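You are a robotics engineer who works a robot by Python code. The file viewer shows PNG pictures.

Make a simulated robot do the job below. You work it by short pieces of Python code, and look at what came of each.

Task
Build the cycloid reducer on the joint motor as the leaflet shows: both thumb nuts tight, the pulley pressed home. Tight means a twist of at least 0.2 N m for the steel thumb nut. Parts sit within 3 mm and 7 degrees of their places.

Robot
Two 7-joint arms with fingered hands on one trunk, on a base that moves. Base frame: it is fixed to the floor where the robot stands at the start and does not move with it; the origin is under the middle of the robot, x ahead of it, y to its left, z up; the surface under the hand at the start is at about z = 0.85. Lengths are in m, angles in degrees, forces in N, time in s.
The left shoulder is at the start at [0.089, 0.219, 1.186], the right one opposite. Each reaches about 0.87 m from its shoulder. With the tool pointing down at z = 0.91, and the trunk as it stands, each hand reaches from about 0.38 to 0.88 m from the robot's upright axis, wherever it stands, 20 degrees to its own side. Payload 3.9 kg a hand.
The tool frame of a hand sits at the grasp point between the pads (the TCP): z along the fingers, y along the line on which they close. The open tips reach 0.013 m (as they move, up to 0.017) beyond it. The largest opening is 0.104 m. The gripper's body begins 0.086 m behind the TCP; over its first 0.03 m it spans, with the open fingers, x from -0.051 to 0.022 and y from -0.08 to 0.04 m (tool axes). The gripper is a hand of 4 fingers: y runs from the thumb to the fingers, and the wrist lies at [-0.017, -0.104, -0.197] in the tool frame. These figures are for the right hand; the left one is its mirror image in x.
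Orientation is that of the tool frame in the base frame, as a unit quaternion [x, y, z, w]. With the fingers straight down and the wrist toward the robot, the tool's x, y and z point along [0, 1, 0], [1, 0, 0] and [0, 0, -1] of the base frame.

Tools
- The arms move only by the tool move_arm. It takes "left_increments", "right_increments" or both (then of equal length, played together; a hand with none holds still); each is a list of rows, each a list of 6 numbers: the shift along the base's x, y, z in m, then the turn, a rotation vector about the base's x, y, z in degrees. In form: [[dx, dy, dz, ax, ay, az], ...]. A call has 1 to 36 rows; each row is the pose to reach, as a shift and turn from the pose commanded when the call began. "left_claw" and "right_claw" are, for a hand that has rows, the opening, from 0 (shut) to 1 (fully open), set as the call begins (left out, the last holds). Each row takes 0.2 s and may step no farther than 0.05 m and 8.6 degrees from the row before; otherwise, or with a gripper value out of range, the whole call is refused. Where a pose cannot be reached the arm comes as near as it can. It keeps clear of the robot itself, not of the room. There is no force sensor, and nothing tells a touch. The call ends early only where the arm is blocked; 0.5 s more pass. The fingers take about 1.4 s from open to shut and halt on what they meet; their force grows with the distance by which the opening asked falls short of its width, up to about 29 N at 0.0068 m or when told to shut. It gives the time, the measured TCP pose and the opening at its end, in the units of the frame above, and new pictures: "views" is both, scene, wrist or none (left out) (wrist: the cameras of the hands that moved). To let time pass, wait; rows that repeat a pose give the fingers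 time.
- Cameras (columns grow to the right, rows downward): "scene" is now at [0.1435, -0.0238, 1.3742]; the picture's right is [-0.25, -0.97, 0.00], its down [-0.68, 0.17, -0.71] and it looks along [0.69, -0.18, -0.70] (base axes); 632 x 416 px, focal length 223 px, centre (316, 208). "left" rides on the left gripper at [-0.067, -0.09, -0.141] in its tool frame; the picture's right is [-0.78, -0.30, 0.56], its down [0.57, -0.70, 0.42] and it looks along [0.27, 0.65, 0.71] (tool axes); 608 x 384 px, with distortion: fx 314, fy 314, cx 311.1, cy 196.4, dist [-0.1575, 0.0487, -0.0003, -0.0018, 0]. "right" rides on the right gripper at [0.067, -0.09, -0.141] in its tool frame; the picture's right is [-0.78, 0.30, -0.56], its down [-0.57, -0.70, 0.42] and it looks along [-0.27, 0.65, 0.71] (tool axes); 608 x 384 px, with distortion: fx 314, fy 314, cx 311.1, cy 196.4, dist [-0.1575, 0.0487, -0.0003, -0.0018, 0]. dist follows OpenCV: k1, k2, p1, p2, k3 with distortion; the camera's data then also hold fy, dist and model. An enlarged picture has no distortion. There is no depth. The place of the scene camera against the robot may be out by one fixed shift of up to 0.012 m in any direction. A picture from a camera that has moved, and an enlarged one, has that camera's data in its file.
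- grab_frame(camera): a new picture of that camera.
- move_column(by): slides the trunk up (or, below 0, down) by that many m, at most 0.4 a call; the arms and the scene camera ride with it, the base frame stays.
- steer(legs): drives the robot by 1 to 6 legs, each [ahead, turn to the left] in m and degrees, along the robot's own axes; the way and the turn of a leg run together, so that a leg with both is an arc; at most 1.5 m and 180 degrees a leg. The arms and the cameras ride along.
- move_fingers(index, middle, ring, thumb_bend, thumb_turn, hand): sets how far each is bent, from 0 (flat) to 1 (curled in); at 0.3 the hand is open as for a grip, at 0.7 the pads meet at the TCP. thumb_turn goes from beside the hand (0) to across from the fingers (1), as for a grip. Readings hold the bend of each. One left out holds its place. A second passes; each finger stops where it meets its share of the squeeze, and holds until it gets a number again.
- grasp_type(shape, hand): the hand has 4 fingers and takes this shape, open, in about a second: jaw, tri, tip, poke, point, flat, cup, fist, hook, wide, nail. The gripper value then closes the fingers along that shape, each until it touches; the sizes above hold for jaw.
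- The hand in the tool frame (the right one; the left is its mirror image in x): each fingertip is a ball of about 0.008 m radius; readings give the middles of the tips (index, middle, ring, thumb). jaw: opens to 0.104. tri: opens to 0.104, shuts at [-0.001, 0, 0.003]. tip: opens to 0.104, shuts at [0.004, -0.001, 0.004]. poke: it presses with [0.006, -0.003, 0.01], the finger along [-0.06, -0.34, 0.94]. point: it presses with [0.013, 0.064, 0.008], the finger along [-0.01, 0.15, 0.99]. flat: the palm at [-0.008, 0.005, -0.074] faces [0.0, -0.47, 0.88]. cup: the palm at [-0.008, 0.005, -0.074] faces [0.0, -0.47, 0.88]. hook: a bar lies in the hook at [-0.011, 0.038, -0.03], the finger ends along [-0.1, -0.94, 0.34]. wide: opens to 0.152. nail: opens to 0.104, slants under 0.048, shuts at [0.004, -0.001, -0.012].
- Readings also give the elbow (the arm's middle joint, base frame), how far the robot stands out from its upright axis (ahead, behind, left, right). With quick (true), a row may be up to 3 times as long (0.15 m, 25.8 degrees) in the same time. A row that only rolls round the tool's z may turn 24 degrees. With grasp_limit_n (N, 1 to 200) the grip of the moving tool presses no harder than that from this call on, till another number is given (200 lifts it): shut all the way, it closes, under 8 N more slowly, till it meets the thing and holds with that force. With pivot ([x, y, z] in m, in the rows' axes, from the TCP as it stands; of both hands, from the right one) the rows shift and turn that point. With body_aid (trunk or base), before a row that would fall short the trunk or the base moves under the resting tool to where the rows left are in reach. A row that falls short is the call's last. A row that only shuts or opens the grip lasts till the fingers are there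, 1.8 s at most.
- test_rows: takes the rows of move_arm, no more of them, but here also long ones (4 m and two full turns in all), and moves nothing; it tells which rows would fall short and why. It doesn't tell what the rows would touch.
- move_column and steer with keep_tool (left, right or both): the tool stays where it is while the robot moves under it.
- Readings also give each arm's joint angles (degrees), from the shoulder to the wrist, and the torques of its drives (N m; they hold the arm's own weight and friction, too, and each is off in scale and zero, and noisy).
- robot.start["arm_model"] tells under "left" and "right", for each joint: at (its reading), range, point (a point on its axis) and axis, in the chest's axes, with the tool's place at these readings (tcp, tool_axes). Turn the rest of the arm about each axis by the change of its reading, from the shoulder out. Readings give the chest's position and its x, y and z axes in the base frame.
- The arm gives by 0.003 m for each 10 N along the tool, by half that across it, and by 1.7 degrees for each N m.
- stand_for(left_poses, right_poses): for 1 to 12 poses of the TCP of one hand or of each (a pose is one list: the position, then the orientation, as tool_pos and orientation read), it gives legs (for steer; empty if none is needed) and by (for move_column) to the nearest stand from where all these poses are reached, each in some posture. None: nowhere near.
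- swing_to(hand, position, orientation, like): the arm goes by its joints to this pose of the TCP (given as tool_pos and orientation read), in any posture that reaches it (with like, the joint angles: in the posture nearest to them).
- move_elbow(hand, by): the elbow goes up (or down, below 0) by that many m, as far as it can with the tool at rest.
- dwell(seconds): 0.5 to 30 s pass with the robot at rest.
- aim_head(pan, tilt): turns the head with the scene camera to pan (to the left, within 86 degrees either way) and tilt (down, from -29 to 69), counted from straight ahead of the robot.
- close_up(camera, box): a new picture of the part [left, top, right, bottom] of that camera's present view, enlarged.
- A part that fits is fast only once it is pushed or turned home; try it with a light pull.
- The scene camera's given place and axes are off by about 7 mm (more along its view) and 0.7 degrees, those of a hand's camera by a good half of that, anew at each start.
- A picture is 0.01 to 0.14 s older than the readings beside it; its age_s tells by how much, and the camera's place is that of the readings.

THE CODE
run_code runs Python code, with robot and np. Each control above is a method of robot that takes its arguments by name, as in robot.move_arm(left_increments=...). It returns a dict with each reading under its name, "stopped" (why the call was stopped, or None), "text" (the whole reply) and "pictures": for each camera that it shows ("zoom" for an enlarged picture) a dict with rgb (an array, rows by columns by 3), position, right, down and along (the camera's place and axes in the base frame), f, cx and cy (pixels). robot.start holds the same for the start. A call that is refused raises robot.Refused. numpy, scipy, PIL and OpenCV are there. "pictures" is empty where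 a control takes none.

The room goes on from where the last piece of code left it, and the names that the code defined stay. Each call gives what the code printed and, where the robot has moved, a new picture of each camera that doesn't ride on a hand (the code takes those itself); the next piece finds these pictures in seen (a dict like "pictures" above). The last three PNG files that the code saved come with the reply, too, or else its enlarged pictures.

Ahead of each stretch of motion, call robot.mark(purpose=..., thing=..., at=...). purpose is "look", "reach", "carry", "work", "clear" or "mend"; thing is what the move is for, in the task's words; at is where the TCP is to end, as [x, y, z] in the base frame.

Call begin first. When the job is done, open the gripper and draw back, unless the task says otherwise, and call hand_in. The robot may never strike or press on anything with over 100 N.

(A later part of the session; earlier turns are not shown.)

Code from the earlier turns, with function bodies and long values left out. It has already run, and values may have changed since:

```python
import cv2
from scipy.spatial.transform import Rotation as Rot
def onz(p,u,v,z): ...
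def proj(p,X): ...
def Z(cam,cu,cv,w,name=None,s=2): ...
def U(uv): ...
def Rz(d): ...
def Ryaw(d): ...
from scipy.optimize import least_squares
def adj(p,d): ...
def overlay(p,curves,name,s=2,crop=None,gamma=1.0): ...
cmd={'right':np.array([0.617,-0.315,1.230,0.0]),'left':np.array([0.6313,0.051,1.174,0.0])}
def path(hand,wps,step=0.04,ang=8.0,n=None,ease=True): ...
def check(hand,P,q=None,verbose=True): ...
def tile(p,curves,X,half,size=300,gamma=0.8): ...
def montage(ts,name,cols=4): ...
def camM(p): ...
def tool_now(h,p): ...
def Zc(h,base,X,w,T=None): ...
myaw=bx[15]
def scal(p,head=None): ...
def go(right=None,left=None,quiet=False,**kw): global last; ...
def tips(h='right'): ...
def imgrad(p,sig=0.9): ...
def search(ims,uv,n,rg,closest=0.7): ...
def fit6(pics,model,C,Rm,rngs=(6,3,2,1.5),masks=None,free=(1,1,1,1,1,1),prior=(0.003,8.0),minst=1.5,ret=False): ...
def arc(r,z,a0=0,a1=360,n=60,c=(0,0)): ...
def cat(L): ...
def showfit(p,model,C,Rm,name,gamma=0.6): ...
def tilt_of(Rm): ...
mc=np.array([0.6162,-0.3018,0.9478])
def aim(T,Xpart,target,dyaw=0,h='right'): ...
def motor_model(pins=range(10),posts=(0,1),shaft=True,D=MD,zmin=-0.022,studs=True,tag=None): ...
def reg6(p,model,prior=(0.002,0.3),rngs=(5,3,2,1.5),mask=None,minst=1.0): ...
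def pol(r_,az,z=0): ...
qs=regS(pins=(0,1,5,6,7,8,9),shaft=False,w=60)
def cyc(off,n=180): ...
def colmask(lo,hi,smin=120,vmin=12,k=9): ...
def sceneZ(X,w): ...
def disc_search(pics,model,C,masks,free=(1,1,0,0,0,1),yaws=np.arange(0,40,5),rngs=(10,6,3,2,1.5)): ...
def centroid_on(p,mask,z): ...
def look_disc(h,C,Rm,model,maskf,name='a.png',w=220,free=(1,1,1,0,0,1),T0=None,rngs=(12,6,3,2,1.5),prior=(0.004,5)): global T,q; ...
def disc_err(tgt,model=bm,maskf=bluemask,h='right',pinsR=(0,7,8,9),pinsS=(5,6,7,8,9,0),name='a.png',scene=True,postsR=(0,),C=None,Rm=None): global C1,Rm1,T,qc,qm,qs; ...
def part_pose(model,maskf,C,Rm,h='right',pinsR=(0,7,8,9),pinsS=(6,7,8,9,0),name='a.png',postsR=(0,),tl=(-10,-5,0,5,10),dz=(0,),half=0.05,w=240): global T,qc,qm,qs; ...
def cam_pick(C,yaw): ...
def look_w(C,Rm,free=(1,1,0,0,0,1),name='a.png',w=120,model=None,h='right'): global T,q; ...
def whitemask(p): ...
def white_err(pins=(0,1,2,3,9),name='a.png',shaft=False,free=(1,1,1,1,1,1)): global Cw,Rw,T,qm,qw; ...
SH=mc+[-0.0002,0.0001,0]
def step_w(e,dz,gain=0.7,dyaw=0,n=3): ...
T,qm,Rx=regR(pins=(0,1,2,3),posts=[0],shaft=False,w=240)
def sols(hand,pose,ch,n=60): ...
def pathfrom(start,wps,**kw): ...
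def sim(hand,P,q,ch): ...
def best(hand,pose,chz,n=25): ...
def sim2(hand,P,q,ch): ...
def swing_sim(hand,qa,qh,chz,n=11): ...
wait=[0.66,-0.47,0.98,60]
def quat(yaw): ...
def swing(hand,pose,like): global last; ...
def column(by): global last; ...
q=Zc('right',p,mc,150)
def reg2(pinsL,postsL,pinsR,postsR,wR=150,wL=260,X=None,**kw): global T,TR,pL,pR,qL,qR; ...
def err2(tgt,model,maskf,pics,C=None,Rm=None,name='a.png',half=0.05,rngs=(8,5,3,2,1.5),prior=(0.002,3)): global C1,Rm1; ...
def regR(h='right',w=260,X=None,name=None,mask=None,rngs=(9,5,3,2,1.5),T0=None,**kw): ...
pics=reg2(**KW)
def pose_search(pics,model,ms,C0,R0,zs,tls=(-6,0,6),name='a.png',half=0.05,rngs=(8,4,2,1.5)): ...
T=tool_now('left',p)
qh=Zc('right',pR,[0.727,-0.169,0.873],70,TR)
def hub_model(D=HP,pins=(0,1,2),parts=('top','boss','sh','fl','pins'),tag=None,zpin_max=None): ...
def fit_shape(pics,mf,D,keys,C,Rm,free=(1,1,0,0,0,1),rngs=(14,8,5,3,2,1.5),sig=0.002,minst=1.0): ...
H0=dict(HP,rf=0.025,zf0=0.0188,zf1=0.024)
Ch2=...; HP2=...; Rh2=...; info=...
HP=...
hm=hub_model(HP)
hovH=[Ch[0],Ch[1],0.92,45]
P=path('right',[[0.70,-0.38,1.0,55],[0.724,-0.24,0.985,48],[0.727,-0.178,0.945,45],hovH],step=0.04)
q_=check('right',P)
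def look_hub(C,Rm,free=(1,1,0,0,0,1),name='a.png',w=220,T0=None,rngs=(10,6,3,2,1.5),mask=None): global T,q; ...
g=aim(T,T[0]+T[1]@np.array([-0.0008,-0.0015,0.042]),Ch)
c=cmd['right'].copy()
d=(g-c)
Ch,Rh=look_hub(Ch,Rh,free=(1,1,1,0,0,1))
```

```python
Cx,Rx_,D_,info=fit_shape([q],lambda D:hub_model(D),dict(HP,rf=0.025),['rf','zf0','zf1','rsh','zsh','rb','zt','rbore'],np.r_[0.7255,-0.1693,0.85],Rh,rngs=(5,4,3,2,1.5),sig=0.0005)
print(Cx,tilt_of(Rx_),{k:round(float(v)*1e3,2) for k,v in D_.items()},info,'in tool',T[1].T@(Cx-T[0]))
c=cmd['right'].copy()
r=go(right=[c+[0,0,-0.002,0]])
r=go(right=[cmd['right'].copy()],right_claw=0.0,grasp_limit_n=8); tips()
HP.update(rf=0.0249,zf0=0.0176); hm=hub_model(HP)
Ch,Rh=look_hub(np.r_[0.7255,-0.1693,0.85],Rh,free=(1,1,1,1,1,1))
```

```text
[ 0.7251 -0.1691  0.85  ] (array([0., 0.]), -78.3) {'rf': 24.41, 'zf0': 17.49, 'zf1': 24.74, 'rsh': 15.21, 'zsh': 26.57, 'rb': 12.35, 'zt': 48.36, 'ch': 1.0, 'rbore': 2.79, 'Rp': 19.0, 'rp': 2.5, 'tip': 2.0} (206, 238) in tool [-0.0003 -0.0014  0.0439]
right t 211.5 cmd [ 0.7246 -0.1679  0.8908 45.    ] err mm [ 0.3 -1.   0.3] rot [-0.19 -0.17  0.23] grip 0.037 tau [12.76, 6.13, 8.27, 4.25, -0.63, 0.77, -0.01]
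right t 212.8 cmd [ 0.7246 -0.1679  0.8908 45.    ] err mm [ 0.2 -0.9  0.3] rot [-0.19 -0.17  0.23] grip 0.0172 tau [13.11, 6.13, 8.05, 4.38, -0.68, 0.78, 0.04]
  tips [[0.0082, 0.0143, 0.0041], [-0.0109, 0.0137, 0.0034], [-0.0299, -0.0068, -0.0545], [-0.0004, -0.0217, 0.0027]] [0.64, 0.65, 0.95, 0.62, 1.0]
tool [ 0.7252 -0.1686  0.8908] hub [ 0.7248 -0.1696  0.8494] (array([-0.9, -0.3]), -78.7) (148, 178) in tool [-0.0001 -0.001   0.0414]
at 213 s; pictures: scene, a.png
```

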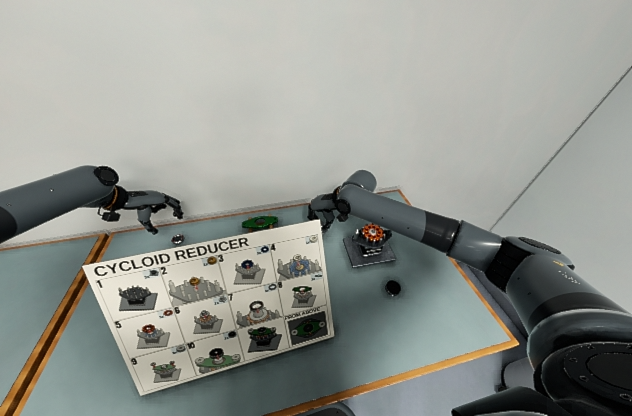

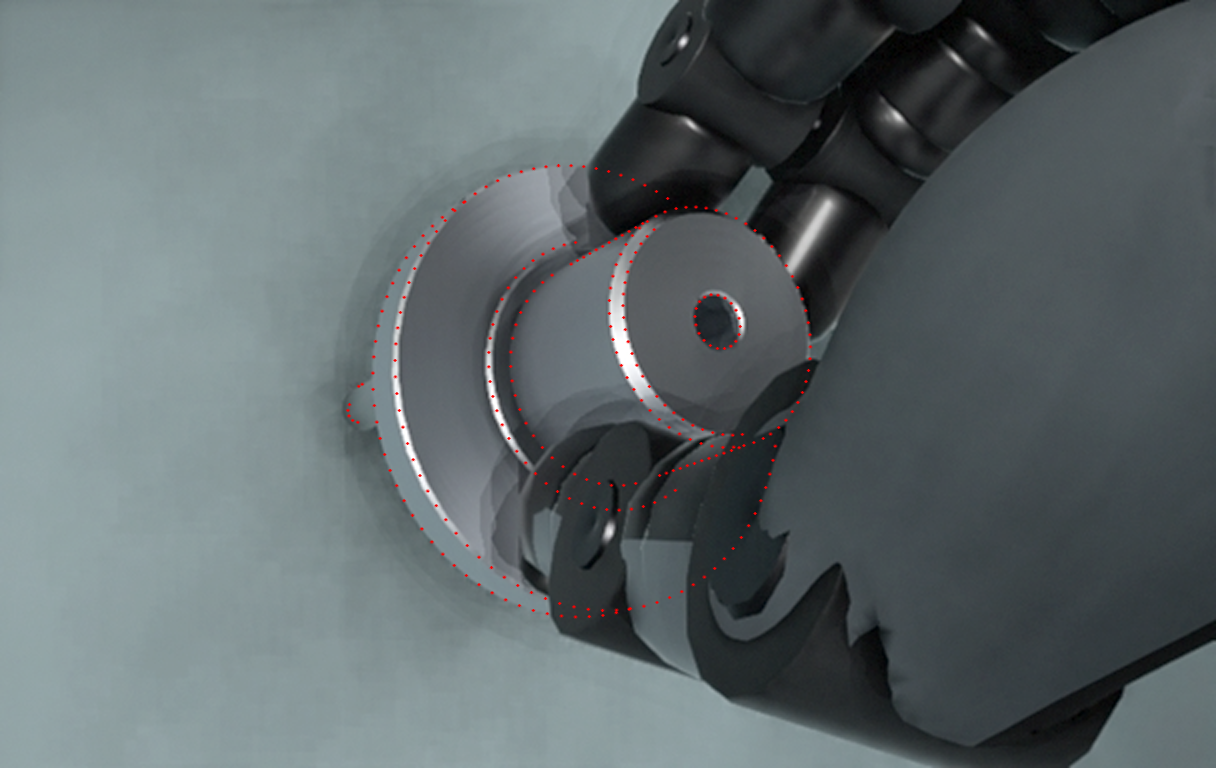

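```python
robot.mark(purpose='carry',thing='hub',at=[0.616,-0.302,0.97])
c=cmd['right'].copy()
r=go(right=[c+[0,0,z,0] for z in (0.004,0.011,0.021,0.033)]); tips()
Ch,Rh=look_hub(Ch+[0,0,0.033],Rh,free=(1,1,1,1,1,1),name='b.png')
HELD=(T[1].T@(Ch-T[0]),T[1].T@Rh)
```

```text
right t 214.1 cmd [ 0.7246 -0.1679  0.9238 45.    ] err mm [ 0.3 -0.8 -0. ] rot [-0.19 -0.17  0.23] grip 0.0158 tau [14.14, 5.96, 8.5, 4.11, -0.58, 0.82, -0.01]
  tips [[0.0082, 0.0143, 0.0041], [-0.0114, 0.0132, 0.0027], [-0.0303, -0.0063, -0.0629], [-0.0002, -0.0187, 0.0028]] [0.64, 0.66, 1.0, 0.62, 1.0]
tool [ 0.7249 -0.1682  0.9233] hub [ 0.7257 -0.1696  0.8817] (array([-1.6,  1.7]), -75.5) (158, 183) in tool [-0.0014 -0.0004  0.0416]
at 214 s; pictures: scene, b.png
```

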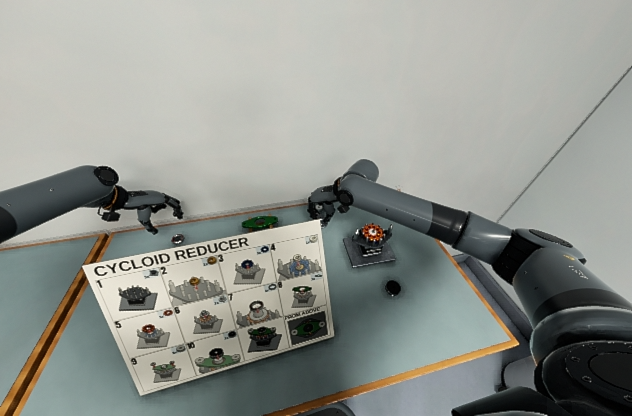

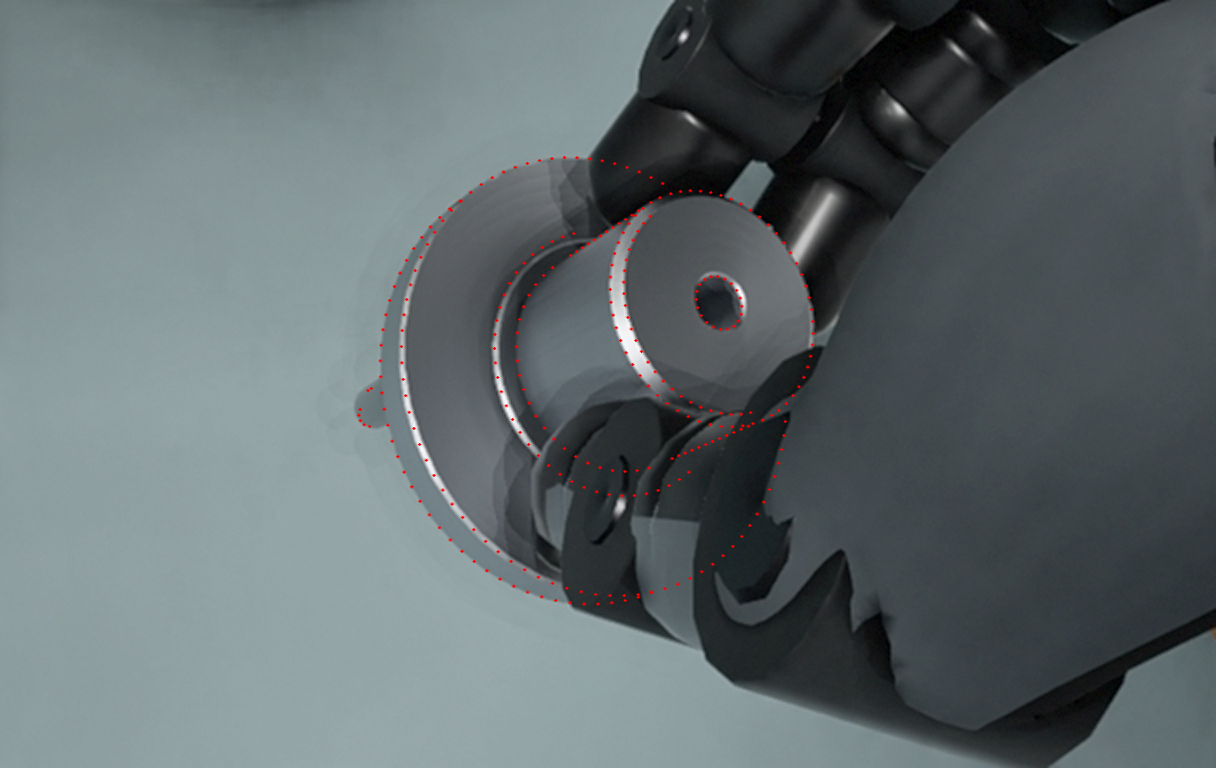

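```python
rel=tilt_of(Rh)[1]-45
yaw=(87.8-rel-50+20)%40-20+50; print(rel,yaw)
g=np.r_[SH+[0,0,0.005]-Ryaw(yaw)@HELD[0],yaw]; print(g)
P=path('right',[[0.718,-0.176,0.985,45.5],[0.68,-0.225,1.025,46.5],[g[0]+0.006,g[1]+0.008,1.022,yaw],g],step=0.03); print(np.round(P,3)); check('right',P)
r=go(right=P); tips()
p=robot.grab_frame(camera='right')['pictures']['right']; T=tool_now('right',p); q=Zc('right',p,mc+[0,0,0.01],240,T); overlay(q,[],'b.png',gamma=0.7)
s=sceneZ(mc+[0,0,0.01],70); overlay(s,[],'c.png',gamma=0.7)
```

```text
-120.5 48.30000000000001
[ 0.6152 -0.3005  0.9944 48.3   ]
[[ 0.724 -0.168  0.939 45.078]
 [ 0.722 -0.171  0.965 45.275]
 [ 0.716 -0.178  0.99  45.578]
 [ 0.705 -0.193  1.009 45.895]
 [ 0.69  -0.212  1.022 46.234]
 [ 0.674 -0.232  1.025 46.688]
 [ 0.656 -0.253  1.025 47.281]
 [ 0.638 -0.273  1.024 47.883]
 [ 0.621 -0.293  1.022 48.3  ]
 [ 0.616 -0.299  1.004 48.3  ]
 [ 0.615 -0.3    0.994 48.3  ]]
right 11 rows; min clearance {'fore': 0.114, 'wrist': 0.114, 'upper': 0.354, 'hand': 0.171, 'cam': 0.09, 'low': 1.131, 'motor': 0.162} end q [ 14.  87. -22. 121.  94. -47. -17.] elbow [ 0.2327 -0.5153  1.244 ]
right t 216.8 cmd [ 0.6152 -0.3005  0.9944 48.3   ] err mm [-0.7 -0.6 -0. ] rot [ 0.    0.   -0.03] grip 0.016 tau [8.84, 10.19, 8.75, 1.61, -0.61, 0.66, 0.1]
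  tips [[0.0082, 0.0143, 0.0041], [-0.0114, 0.0132, 0.0027], [-0.0299, -0.0047, -0.0647], [0.001, -0.0186, 0.0021]] [0.64, 0.66, 1.0, 0.62, 1.0]
at 217 s; pictures: scene, b.png, c.png
```

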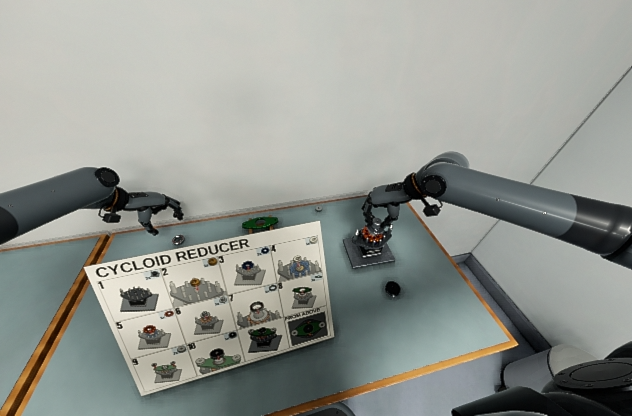

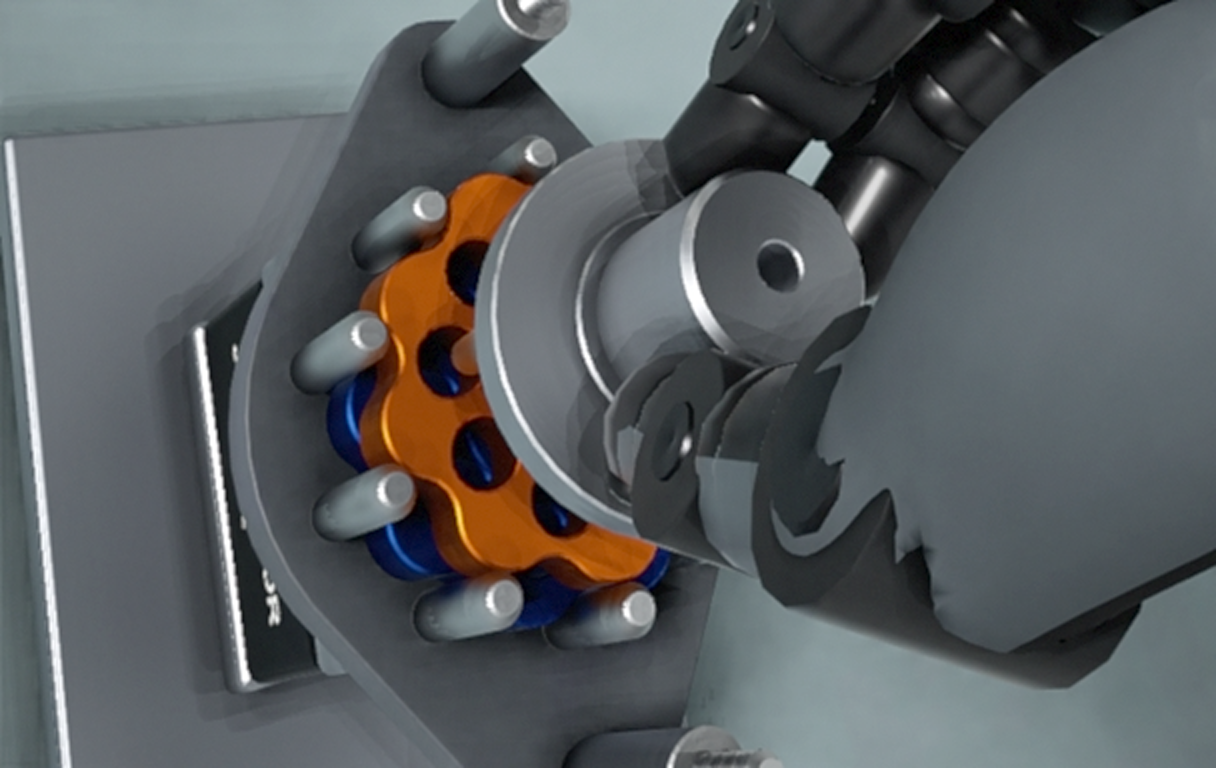

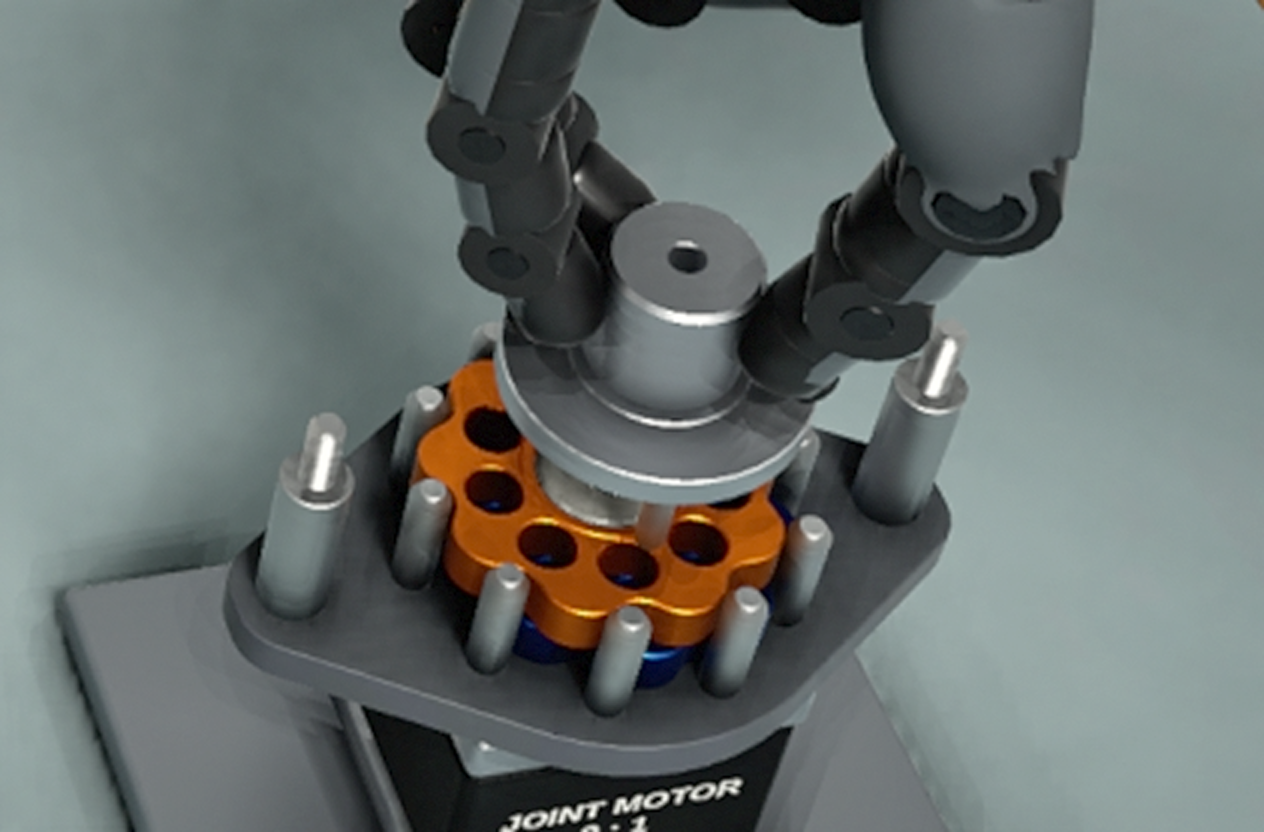

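```python
def regS(X=None,w=85,name=None,mask=None,**kw):
    p=scal(robot.grab_frame(camera='scene')['pictures']['scene']); u,v=proj(p,mc+[0,0,0.01] if X is None else X)[0]; sm=scal(Z('scene',u,v,w)); mm=motor_model(**kw)
    best=None; M=camM(sm)
    for a in (-1,0,1):
        for b in (-1,0,1):
            q,info=reg6(adj(sm,np.r_[(a*M[:,0]+b*M[:,1])*0.002,0,0,0]),mm,rngs=(6,3,2,1.5),mask=None if mask is None else mask(sm))
            if best is None or info[0]>best[1][0]: best=(q,info)
    q,info=best; print('reg scene',info,np.round((q['position']-sm['position'])*1e3,1))
    if name: showfit(q,mm,mc,Rz(myaw),name)
    return q
def hub_err(name='a.png',pinsR=(0,5,6,7,8,9),pinsS=(0,1,6,7,8,9),postsS=(0,1),free=(1,1,1,1,1,1)):
    global T,Ch,Rh,qm,qs,pics
    T,qm,Rx=regR('right',pins=pinsR,posts=[0],shaft=False,w=250,X=mc+[0,0,0.01]); qs=regS(pins=pinsS,posts=postsS,shaft=False,w=70); pics=[qm,qs]
    C=T[0]+T[1]@HELD[0]; Rm=T[1]@HELD[1]
    out=[fit6(pics,hm,C,Rz(a)@Rm,rngs=(6,4,3,2,1.5),prior=(0.002,4),free=free) for a in (-4,-2,0,2,4)]
    Ch,Rh,info=max(out,key=lambda o:o[2][0]); print('tips - shaft',np.round((Ch-SH)*1e3,2),'bore',np.round((Ch+Rh@[0,0,0.018]-SH)*1e3,2),tilt_of(Rh),info,[(o[2][0],tilt_of(o[1])[1]) for o in out],'in tool',T[1].T@(Ch-T[0]))
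    mm=motor_model(shaft=False)
    montage([tile(p,[Ch+hm(Rh.T@(p['position']-Ch))[0]@Rh.T,(mc+mm(Rz(-myaw)@(p['position']-mc))[0]@Rz(myaw).T,1)],mc+[0,0,0.015],0.045,640,0.6) for p in pics],name,2)
    return Ch-SH
e=hub_err()
```

```text
reg right (162, 179) tool [ 0.6142 -0.3012  0.9931] vs read [ 0.2 -0.8 -1.7] vs cmd [-1.  -0.7 -1.3] rot [-0.1  -0.02 -0.04]
reg scene (221, 256) [ 0.5  3.6 -7.7]
tips - shaft [-1.5  -0.76  3.73] bore [-1.91 -0.21 21.72] (array([-1.3,  1.7]), -76.6) (328, 404) [(328, -76.6), (327, -76.9), (328, -76.9), (322, -76.8), (311, -68.7)] in tool [-0.001  -0.0007  0.0416]
at 217 s; pictures: a.png
```

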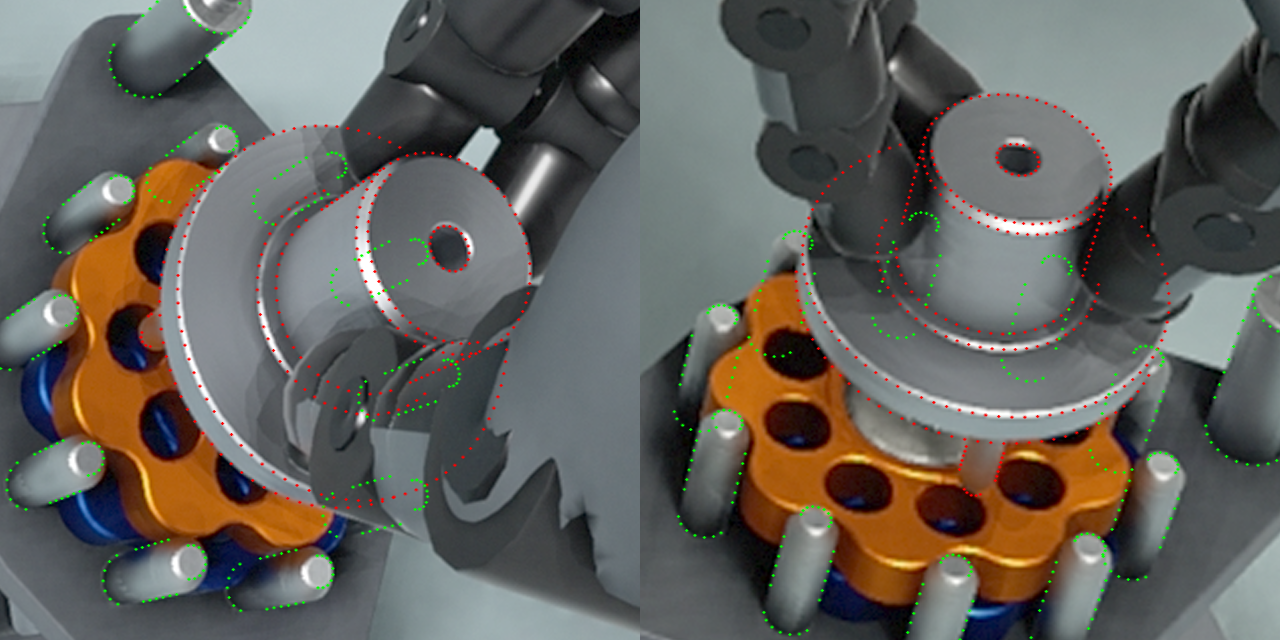

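```python
HELD=(T[1].T@(Ch-T[0]),T[1].T@Rh)
c=cmd['right'].copy(); d=np.array([0.0011,0.0003,-0.004,4.5])
r=go(right=[c+d*[0.6,0.6,0.4,0.6],c+d])
e=hub_err()
```

```text
right t 217.7 cmd [ 0.6163 -0.3002  0.9904 52.8   ] err mm [-1.1 -0.  -0.2] rot [-0.11  0.04  0.  ] grip 0.016 tau [8.9, 10.55, 8.84, 1.65, -0.45, 0.76, 0.11]
reg right (166, 184) tool [ 0.616  -0.3015  0.9888] vs read [ 0.8 -0.8 -1.5] vs cmd [-0.3 -1.3 -1.6] rot [-0.1  -0.07  0.  ]
reg scene (221, 248) [-0.3  2.9 -7.7]
tips - shaft [ 0.14 -0.98 -0.51] bore [-0.17 -0.49 17.48] (array([-1. ,  1.6]), -71.6) (327, 412) [(325, -71.6), (313, -71.5), (309, -71.6), (327, -71.6), (315, -71.5)] in tool [-0.0007 -0.0008  0.0415]
at 218 s; pictures: scene, a.png
```

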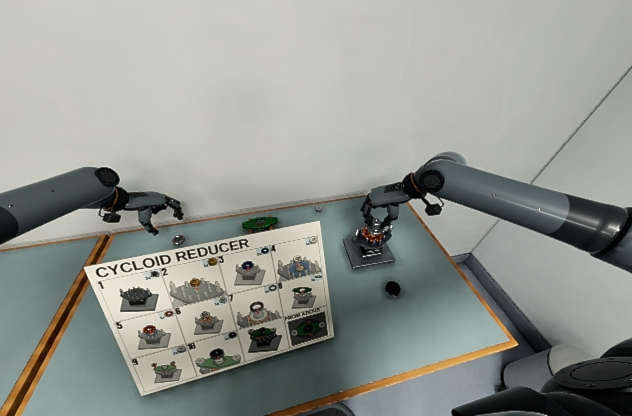

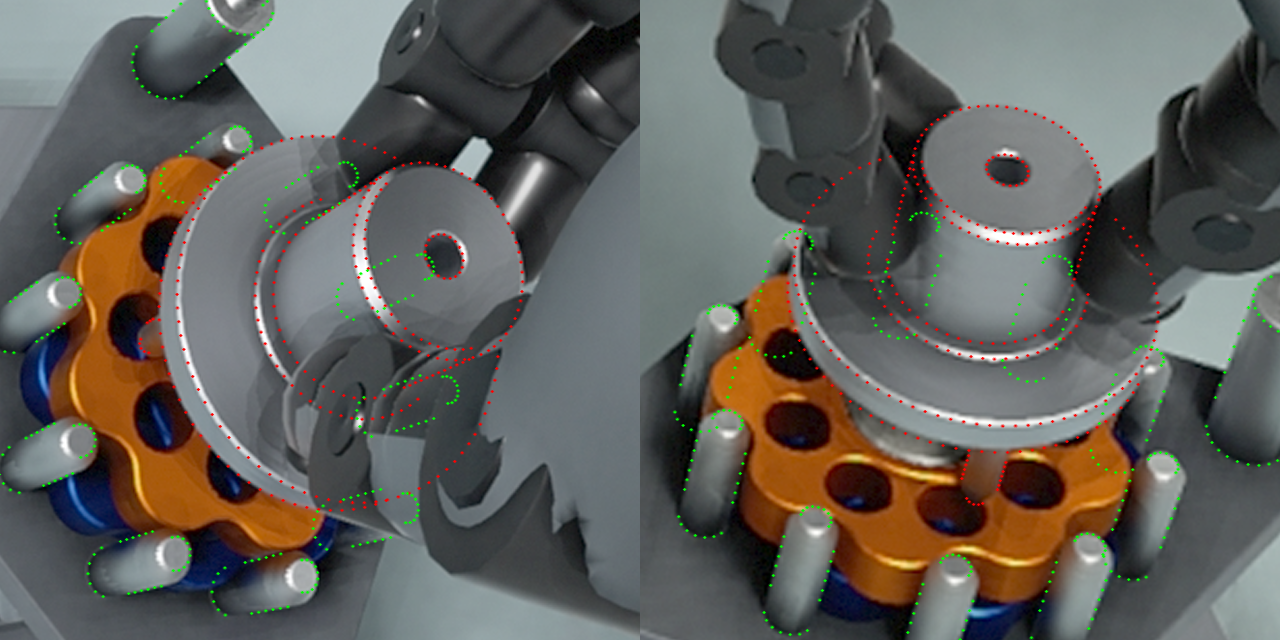

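```python
c=cmd['right'].copy()
r=go(right=[c+[0,0.0009,-0.0008,-0.4],c+[0,0.0009,-0.003,-0.4],c+[0,0.0009,-0.0058,-0.4]]); tips()
e=hub_err()
```

```text
right t 218.6 cmd [ 0.6163 -0.2993  0.9846 52.4   ] err mm [-0.9 -0.1  0.4] rot [-0.22  0.07 -0.1 ] grip 0.016 tau [8.7, 10.07, 8.97, 1.71, -0.5, 0.82, -0.03]
  tips [[0.0082, 0.0143, 0.0041], [-0.0114, 0.0132, 0.0027], [-0.0299, -0.0047, -0.0647], [-0.0004, -0.0193, 0.003]] [0.64, 0.66, 1.0, 0.62, 1.0]
reg right (154, 175) tool [ 0.6158 -0.2993  0.983 ] vs read [ 0.8  0.  -1.9] vs cmd [-0.5 -0.  -1.6] rot [-0.1  -0.13 -0.12]
reg scene (230, 248) [-0.5  3.2 -8.1]
tips - shaft [-0.09  1.13 -6.26] bore [-0.39  1.62 11.73] (array([-1. ,  1.6]), -72.0) (336, 404) [(329, -72.1), (331, -72.1), (335, -72.1), (336, -72.0), (331, -72.1)] in tool [-0.0007 -0.0009  0.0415]
at 219 s; pictures: scene, a.png
```

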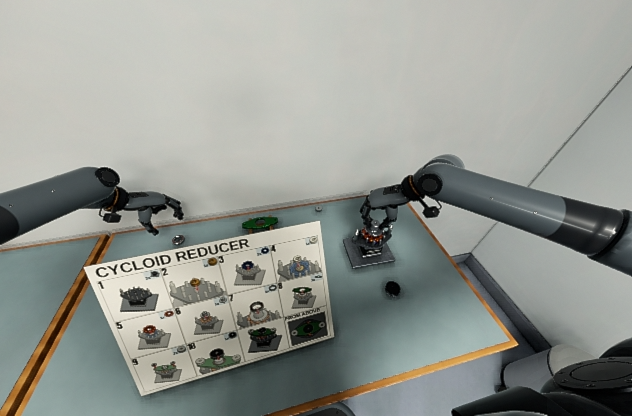

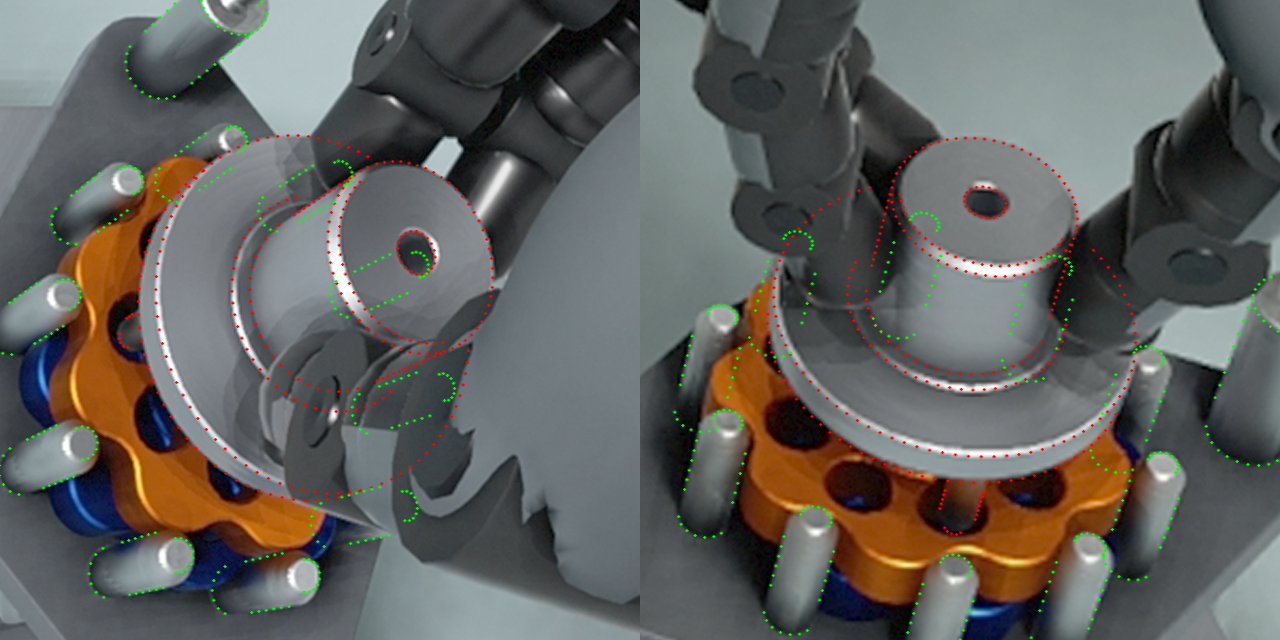

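```python
c=cmd['right'].copy()
r=go(right=[c+[0.0002,-0.001,-0.0005,0],c+[0.0002,-0.001,-0.002,0],c+[0.0002,-0.001,-0.005,0]]); tips()
e=hub_err()
```

```text
right t 219.5 cmd [ 0.6165 -0.3003  0.9796 52.4   ] err mm [-2.3 -1.5 -2.2] rot [-0.22  0.07 -0.1 ] grip 0.016 tau [8.61, 10.81, 8.55, 1.76, -0.5, 0.62, -0.01]
  tips [[0.0082, 0.0143, 0.0041], [-0.0111, 0.0144, 0.0025], [-0.0299, -0.0047, -0.0647], [-0.0013, -0.0187, 0.0029]] [0.64, 0.66, 1.0, 0.62, 1.0]
reg right (161, 174) tool [ 0.6158 -0.3013  0.9775] vs read [ 0.7 -0.  -0.7] vs cmd [-0.7 -1.  -2.1] rot [-0.05 -0.04 -0.13]
reg scene (206, 243) [ 0.2  3.2 -7.3]
tips - shaft [  0.16  -0.77 -11.49] bore [-0.11 -0.44  6.5 ] (array([-0.9,  1. ]), -70.2) (321, 414) [(313, -78.2), (317, -70.1), (317, -70.2), (318, -70.2), (321, -70.2)] in tool [-0.0009 -0.0007  0.0412]
at 220 s; pictures: scene, a.png
```

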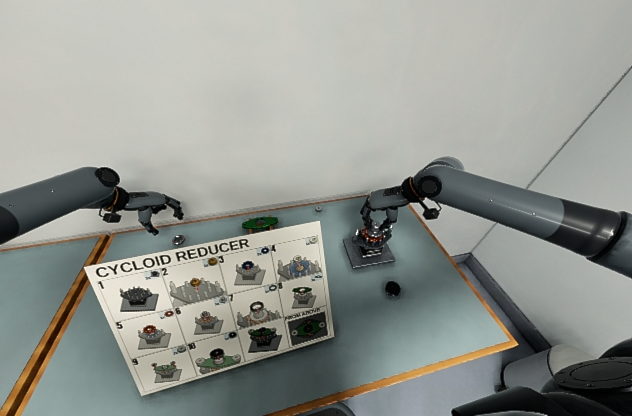

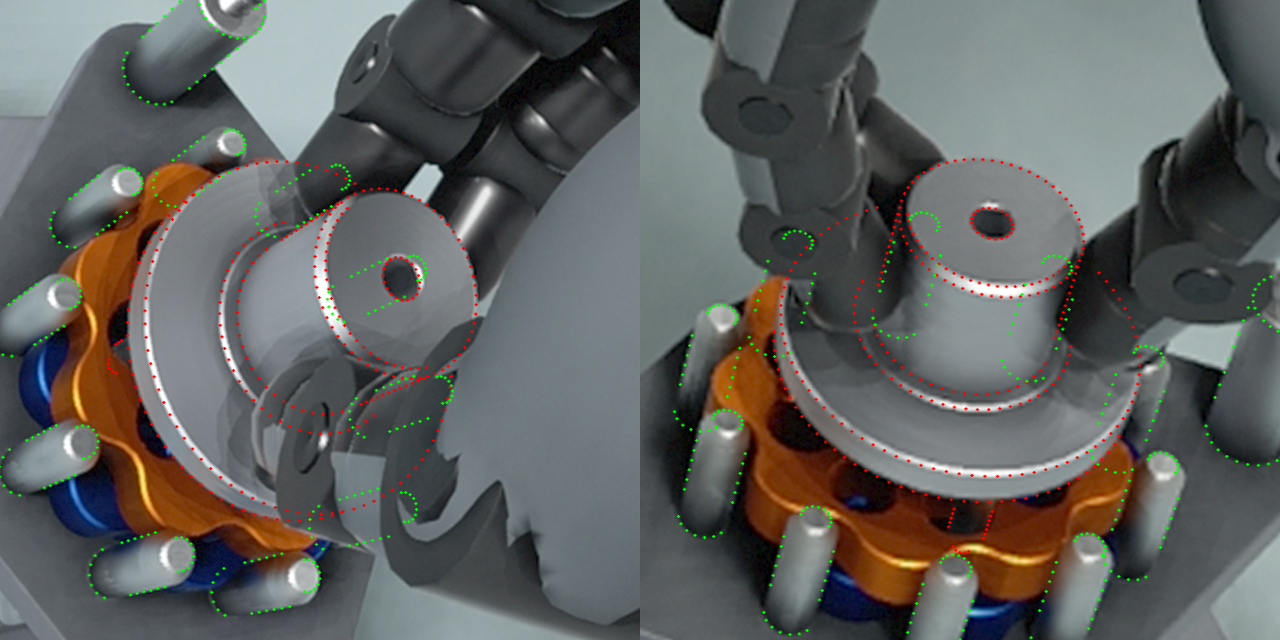

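```python
c=cmd['right'].copy()
r=go(right=[c+[0.0001,0.0002,-z,0] for z in (0.002,0.0045,0.007,0.009)]); tips()
e=hub_err(free=(1,1,1,1,1,0))
```

```text
right t 220.6 cmd [ 0.6166 -0.3001  0.9706 52.4   ] err mm [ 0.6 -0.5 -0.9] rot [-0.22  0.07 -0.1 ] grip 0.015 tau [8.72, 10.1, 8.81, 2.11, -0.36, 0.81, 0.11]
  tips [[0.0082, 0.0143, 0.0041], [-0.011, 0.0132, 0.0028], [-0.0299, -0.0047, -0.0647], [-0.0003, -0.0189, 0.0026]] [0.64, 0.66, 1.0, 0.63, 1.0]
reg right (146, 170) tool [ 0.6165 -0.3008  0.9685] vs read [ 0.5 -0.7 -1.2] vs cmd [-0.1 -0.7 -2.1] rot [-0.17  0.09 -0.12]
reg scene (212, 236) [ 0.7  4.2 -7.8]
tips - shaft [  0.39   0.02 -20.72] bore [ 0.18  0.21 -2.72] (array([-0.7,  0.6]), -74.6) (329, 382) [(326, -76.6), (329, -74.6), (327, -72.6), (328, -70.6), (326, -68.6)] in tool [-0.0004 -0.0007  0.0415]
at 221 s; pictures: scene, a.png
```

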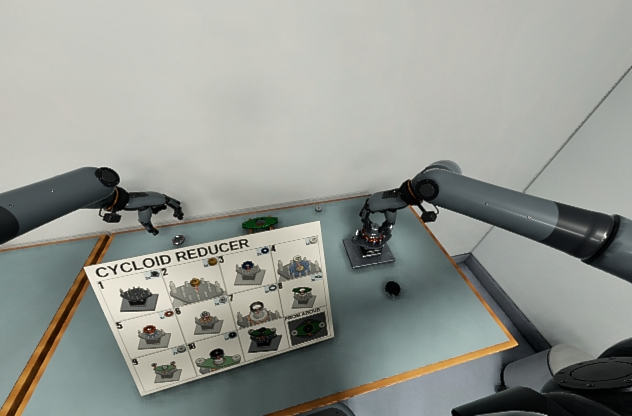

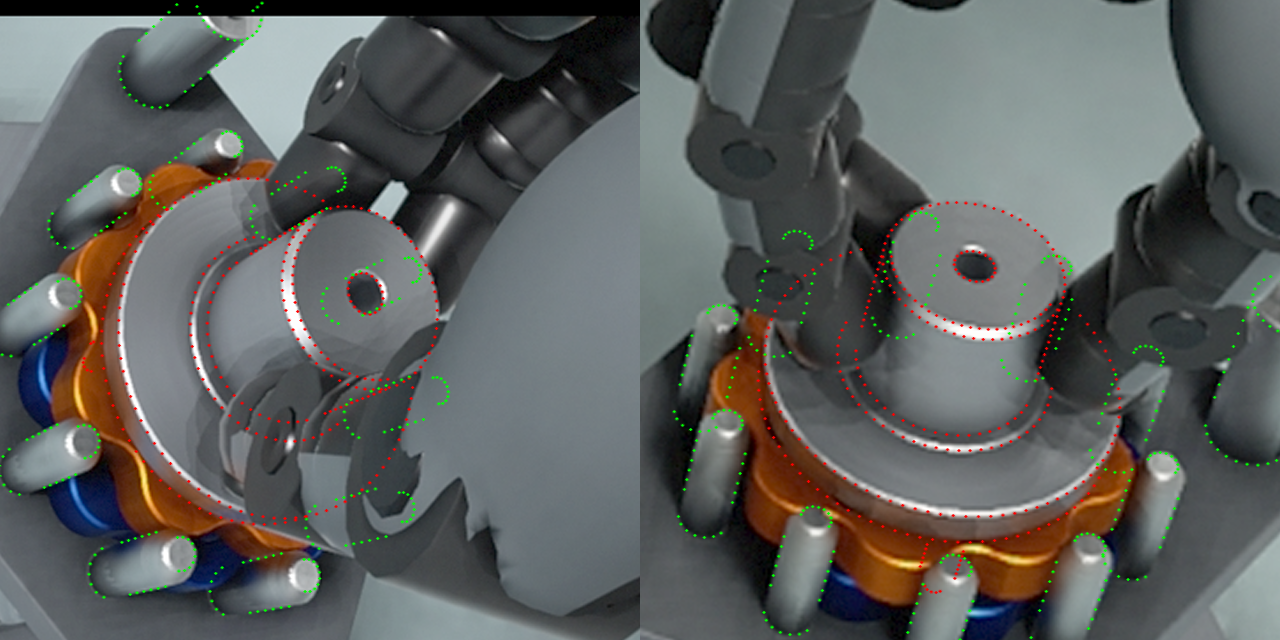

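```python
c=cmd['right'].copy()
r=go(right=[c+[0,0,-0.0015,0]])
e=hub_err(free=(1,1,1,1,1,0),name='b.png')
BP=dict(ro=0.0185,ri=0.0125,rs0=0.0143,rs1=0.0164,h=0.007,c=0.0006)
def brg_model(D=BP,parts=('seal','out','in','bot')):
    """origin: middle of the top face"""
    def m(v):
        az=np.degrees(np.arctan2(v[1],v[0])); L=[]
        if 'seal' in parts: L+=[arc(D['rs0'],0,n=80),arc(D['rs1'],0,n=80)]
        if 'out' in parts: L+=[arc(D['ro'],-D['c'],n=90)]
        if 'in' in parts: L+=[arc(D['ri'],-D['c'],n=70)]
        if 'bot' in parts: L+=[arc(D['ro'],-D['h']+D['c'],az-70,az+71,70)]
        return cat(L)
    return m
p=robot.grab_frame(camera='left')['pictures']['left']; T=tool_now('left',p); qb=Zc('left',p,[0.804,0.299,0.857],130,T)
X0=onz(qb,*U((578,376)),0.857); print(X0)
Cg,Rg,BP2,info=fit_shape([qb],lambda D:brg_model(D),BP,['ro','ri','rs0','rs1','h'],X0,np.eye(3),free=(1,1,0,0,0,0),rngs=(5,4,3,2,1.5))
print(Cg,{k:round(float(v)*1e3,2) for k,v in BP2.items()},info,T[0]); showfit(qb,brg_model(BP2),Cg,Rg,'a.png',gamma=0.8)
```

```text
right t 221.1 cmd [ 0.6166 -0.3001  0.9691 52.4   ] err mm [-0.2  0.6  0.6] rot [-0.25 -0.03 -0.1 ] grip 0.0151 tau [8.08, 10.02, 8.15, 2.31, -0.24, 0.61, 0.02]
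reg right (147, 171) tool [ 0.6169 -0.301   0.9679] vs read [ 0.9 -1.6 -1.6] vs cmd [ 0.3 -0.9 -1.2] rot [-0.07 -0.07 -0.14]
reg scene (203, 241) [ 1.4  3.9 -7.3]
tips - shaft [  0.56   0.33 -21.09] bore [ 0.52  0.28 -3.09] (array([-0.1, -0.2]), -76.6) (308, 403) [(308, -76.6), (296, -74.6), (306, -72.6), (296, -70.6), (288, -68.6)] in tool [ 0.0001 -0.0005  0.0411]
[0.8047 0.3    0.857 ]
[0.8057 0.2998 0.857 ] {'ro': 18.75, 'ri': 12.72, 'rs0': 14.7, 'rs1': 16.64, 'h': 8.36, 'c': 0.6} (295, 320) [0.8019 0.2993 0.9408]
at 221 s; pictures: scene, b.png, a.png
```

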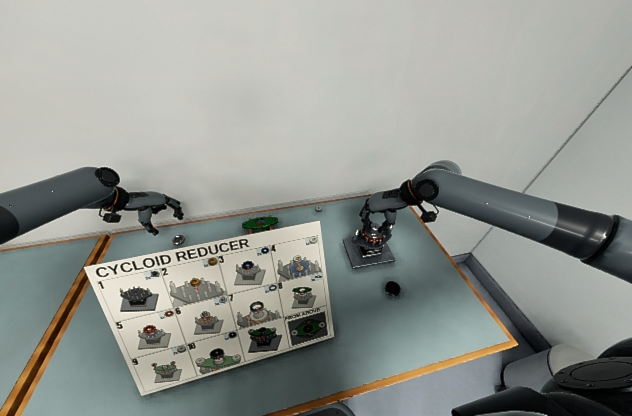

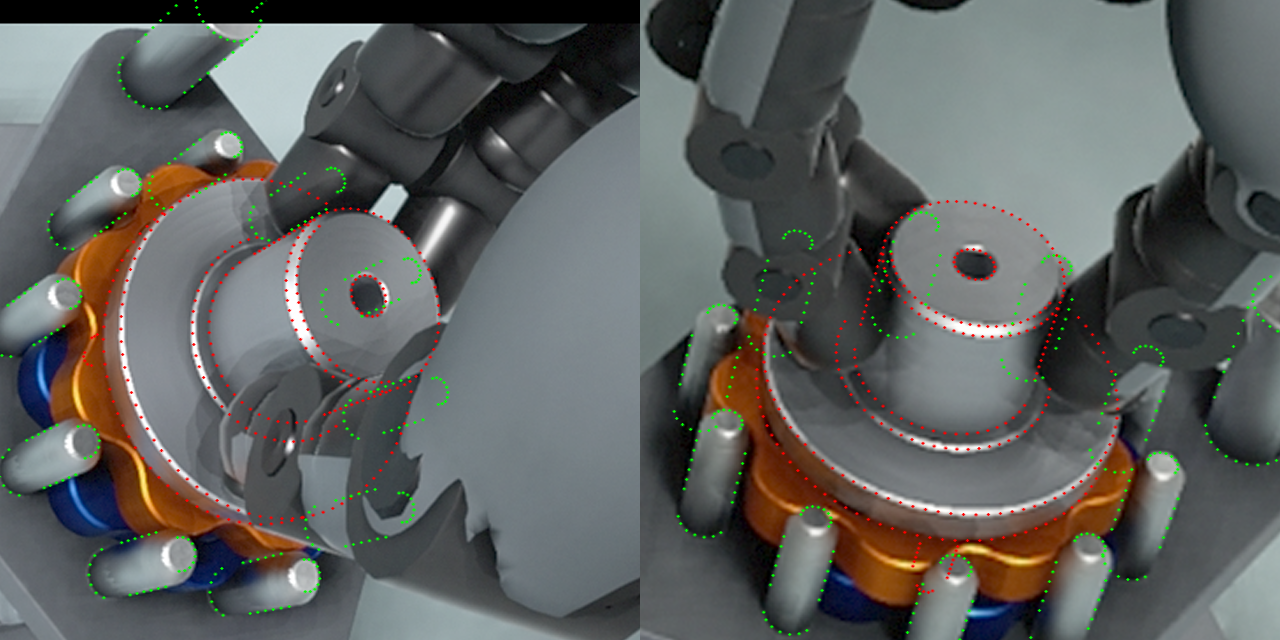

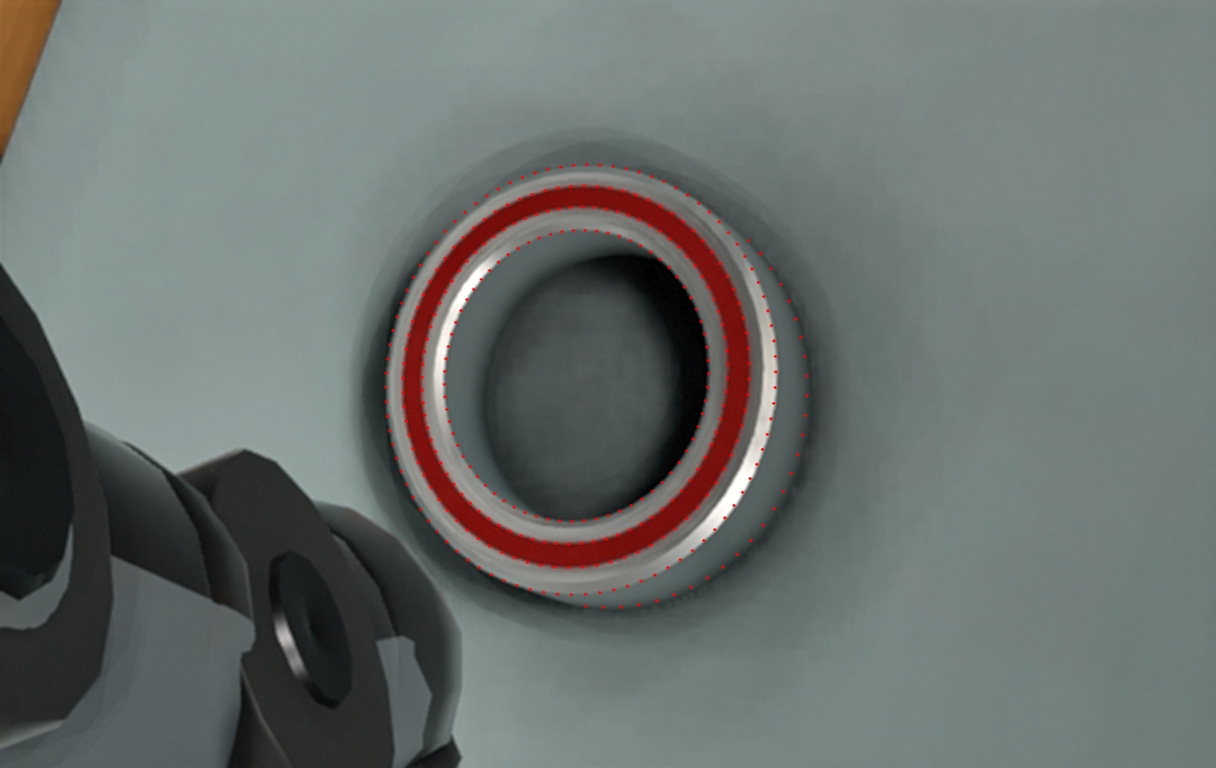

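```python
HUB=(Ch.copy(),Rh.copy())
BP=dict(ro=0.0185,ri=0.01265,rs0=0.0146,rs1=0.0165,h=0.008,c=0.0006); gmod=brg_model(BP)
Cg,Rg,info=fit6([qb],gmod,Cg+[0,0,0.001],np.eye(3),rngs=(5,3,2,1.5),free=(1,1,1,0,0,0)); print(Cg,info)
Cg,Rg,info=fit6([qb],gmod,np.r_[Cg[:2],0.858],np.eye(3),rngs=(7,5,3,2,1.5),free=(1,1,0,0,0,0)); print(Cg,info)
robot.mark(purpose='clear',thing='hub',at=wait[:3])
c=cmd['right'].copy()
Pr=np.vstack([[c+[0,0,0.001,0]],[c+[0,0,0.0015,0]],path('right',[c+[0,0,0.022,0],[0.622,-0.33,1.01,54],[0.65,-0.43,1.0,58],wait],step=0.035)])
gl=aim(T,T[0]+T[1]@np.array([0.0008,-0.0012,0.0045]),Cg,h='left'); print(gl)
Pl=path('left',[gl+[0,0,0.016,0]],n=len(Pr)); check('left',np.vstack([Pl,[gl]])); check('right',Pr)
r=go(right=Pr,left=Pl,right_claw=0.36,left_claw=0.47); tips('left')
def redmask(p):
    hsv=cv2.cvtColor(p['rgb'],cv2.COLOR_RGB2HSV); m=(((hsv[...,0]<=4)|(hsv[...,0]>=172))&(hsv[...,1]>150)&(hsv[...,2]>20)).astype(np.uint8)
    k=int(p['f']/np.linalg.norm(p['position']-Cg)*0.0045)*2+1
    return cv2.dilate(cv2.morphologyEx(m,cv2.MORPH_OPEN,np.ones((2,2),np.uint8)),cv2.getStructuringElement(cv2.MORPH_ELLIPSE,(k,k)))
Cg,Rg=look_disc('left',Cg,Rg,gmod,redmask,w=180,free=(1,1,1,0,0,0),rngs=(14,8,4,2,1.5))
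```

```text
[0.8047 0.3    0.8588] (277, 302)
[0.8052 0.2999 0.858 ] (244, 282)
[  0.8066   0.2982   0.8617 -45.    ]
left 11 rows; min clearance {'fore': 0.075, 'wrist': 0.181, 'upper': 0.172, 'hand': 0.203, 'cam': 0.143, 'low': 1.207, 'motor': 0.601} end q [ 63.  50. -78.  52. 120. -40. -49.] elbow [0.4255 0.3737 1.2067]
right 10 rows; min clearance {'fore': 0.235, 'wrist': 0.235, 'upper': 0.41, 'hand': 0.208, 'cam': 0.216, 'low': 1.199, 'motor': 0.217} end q [ 25.  75. -20.  79. 109. -73. -63.] elbow [ 0.278  -0.498   1.2055]
right t 223.5 cmd [ 0.66 -0.47  0.98 60.  ] err mm [ 1.1  2.6 -2.3] rot [ 0.28  0.16 -0.27] grip 0.0373 tau [10.9, 13.81, 8.38, 2.56, -0.09, 0.36, 0.09]
left t 223.5 cmd [  0.8066   0.2982   0.8777 -45.    ] err mm [-2.7 -0.5 -0.5] rot [ 0.04 -0.11  0.03] grip 0.0487 tau [19.88, 10.44, 7.12, 0.59, -0.37, 0.62, -0.16]
  tips [[-0.0095, 0.0323, 0.0039], [0.01, 0.0323, 0.0042], [0.0296, -0.0071, -0.0547], [-0.0002, -0.0332, 0.0028]] [0.51, 0.51, 0.95, 0.52, 1.0]
tool [0.8049 0.2978 0.8771] part [0.8044 0.2999 0.8593] (array([0., 0.]), 0.0) (221, 242) in tool [ 0.0011 -0.0018  0.0178] rel yaw 45.0
at 223 s; pictures: scene, a.png
```

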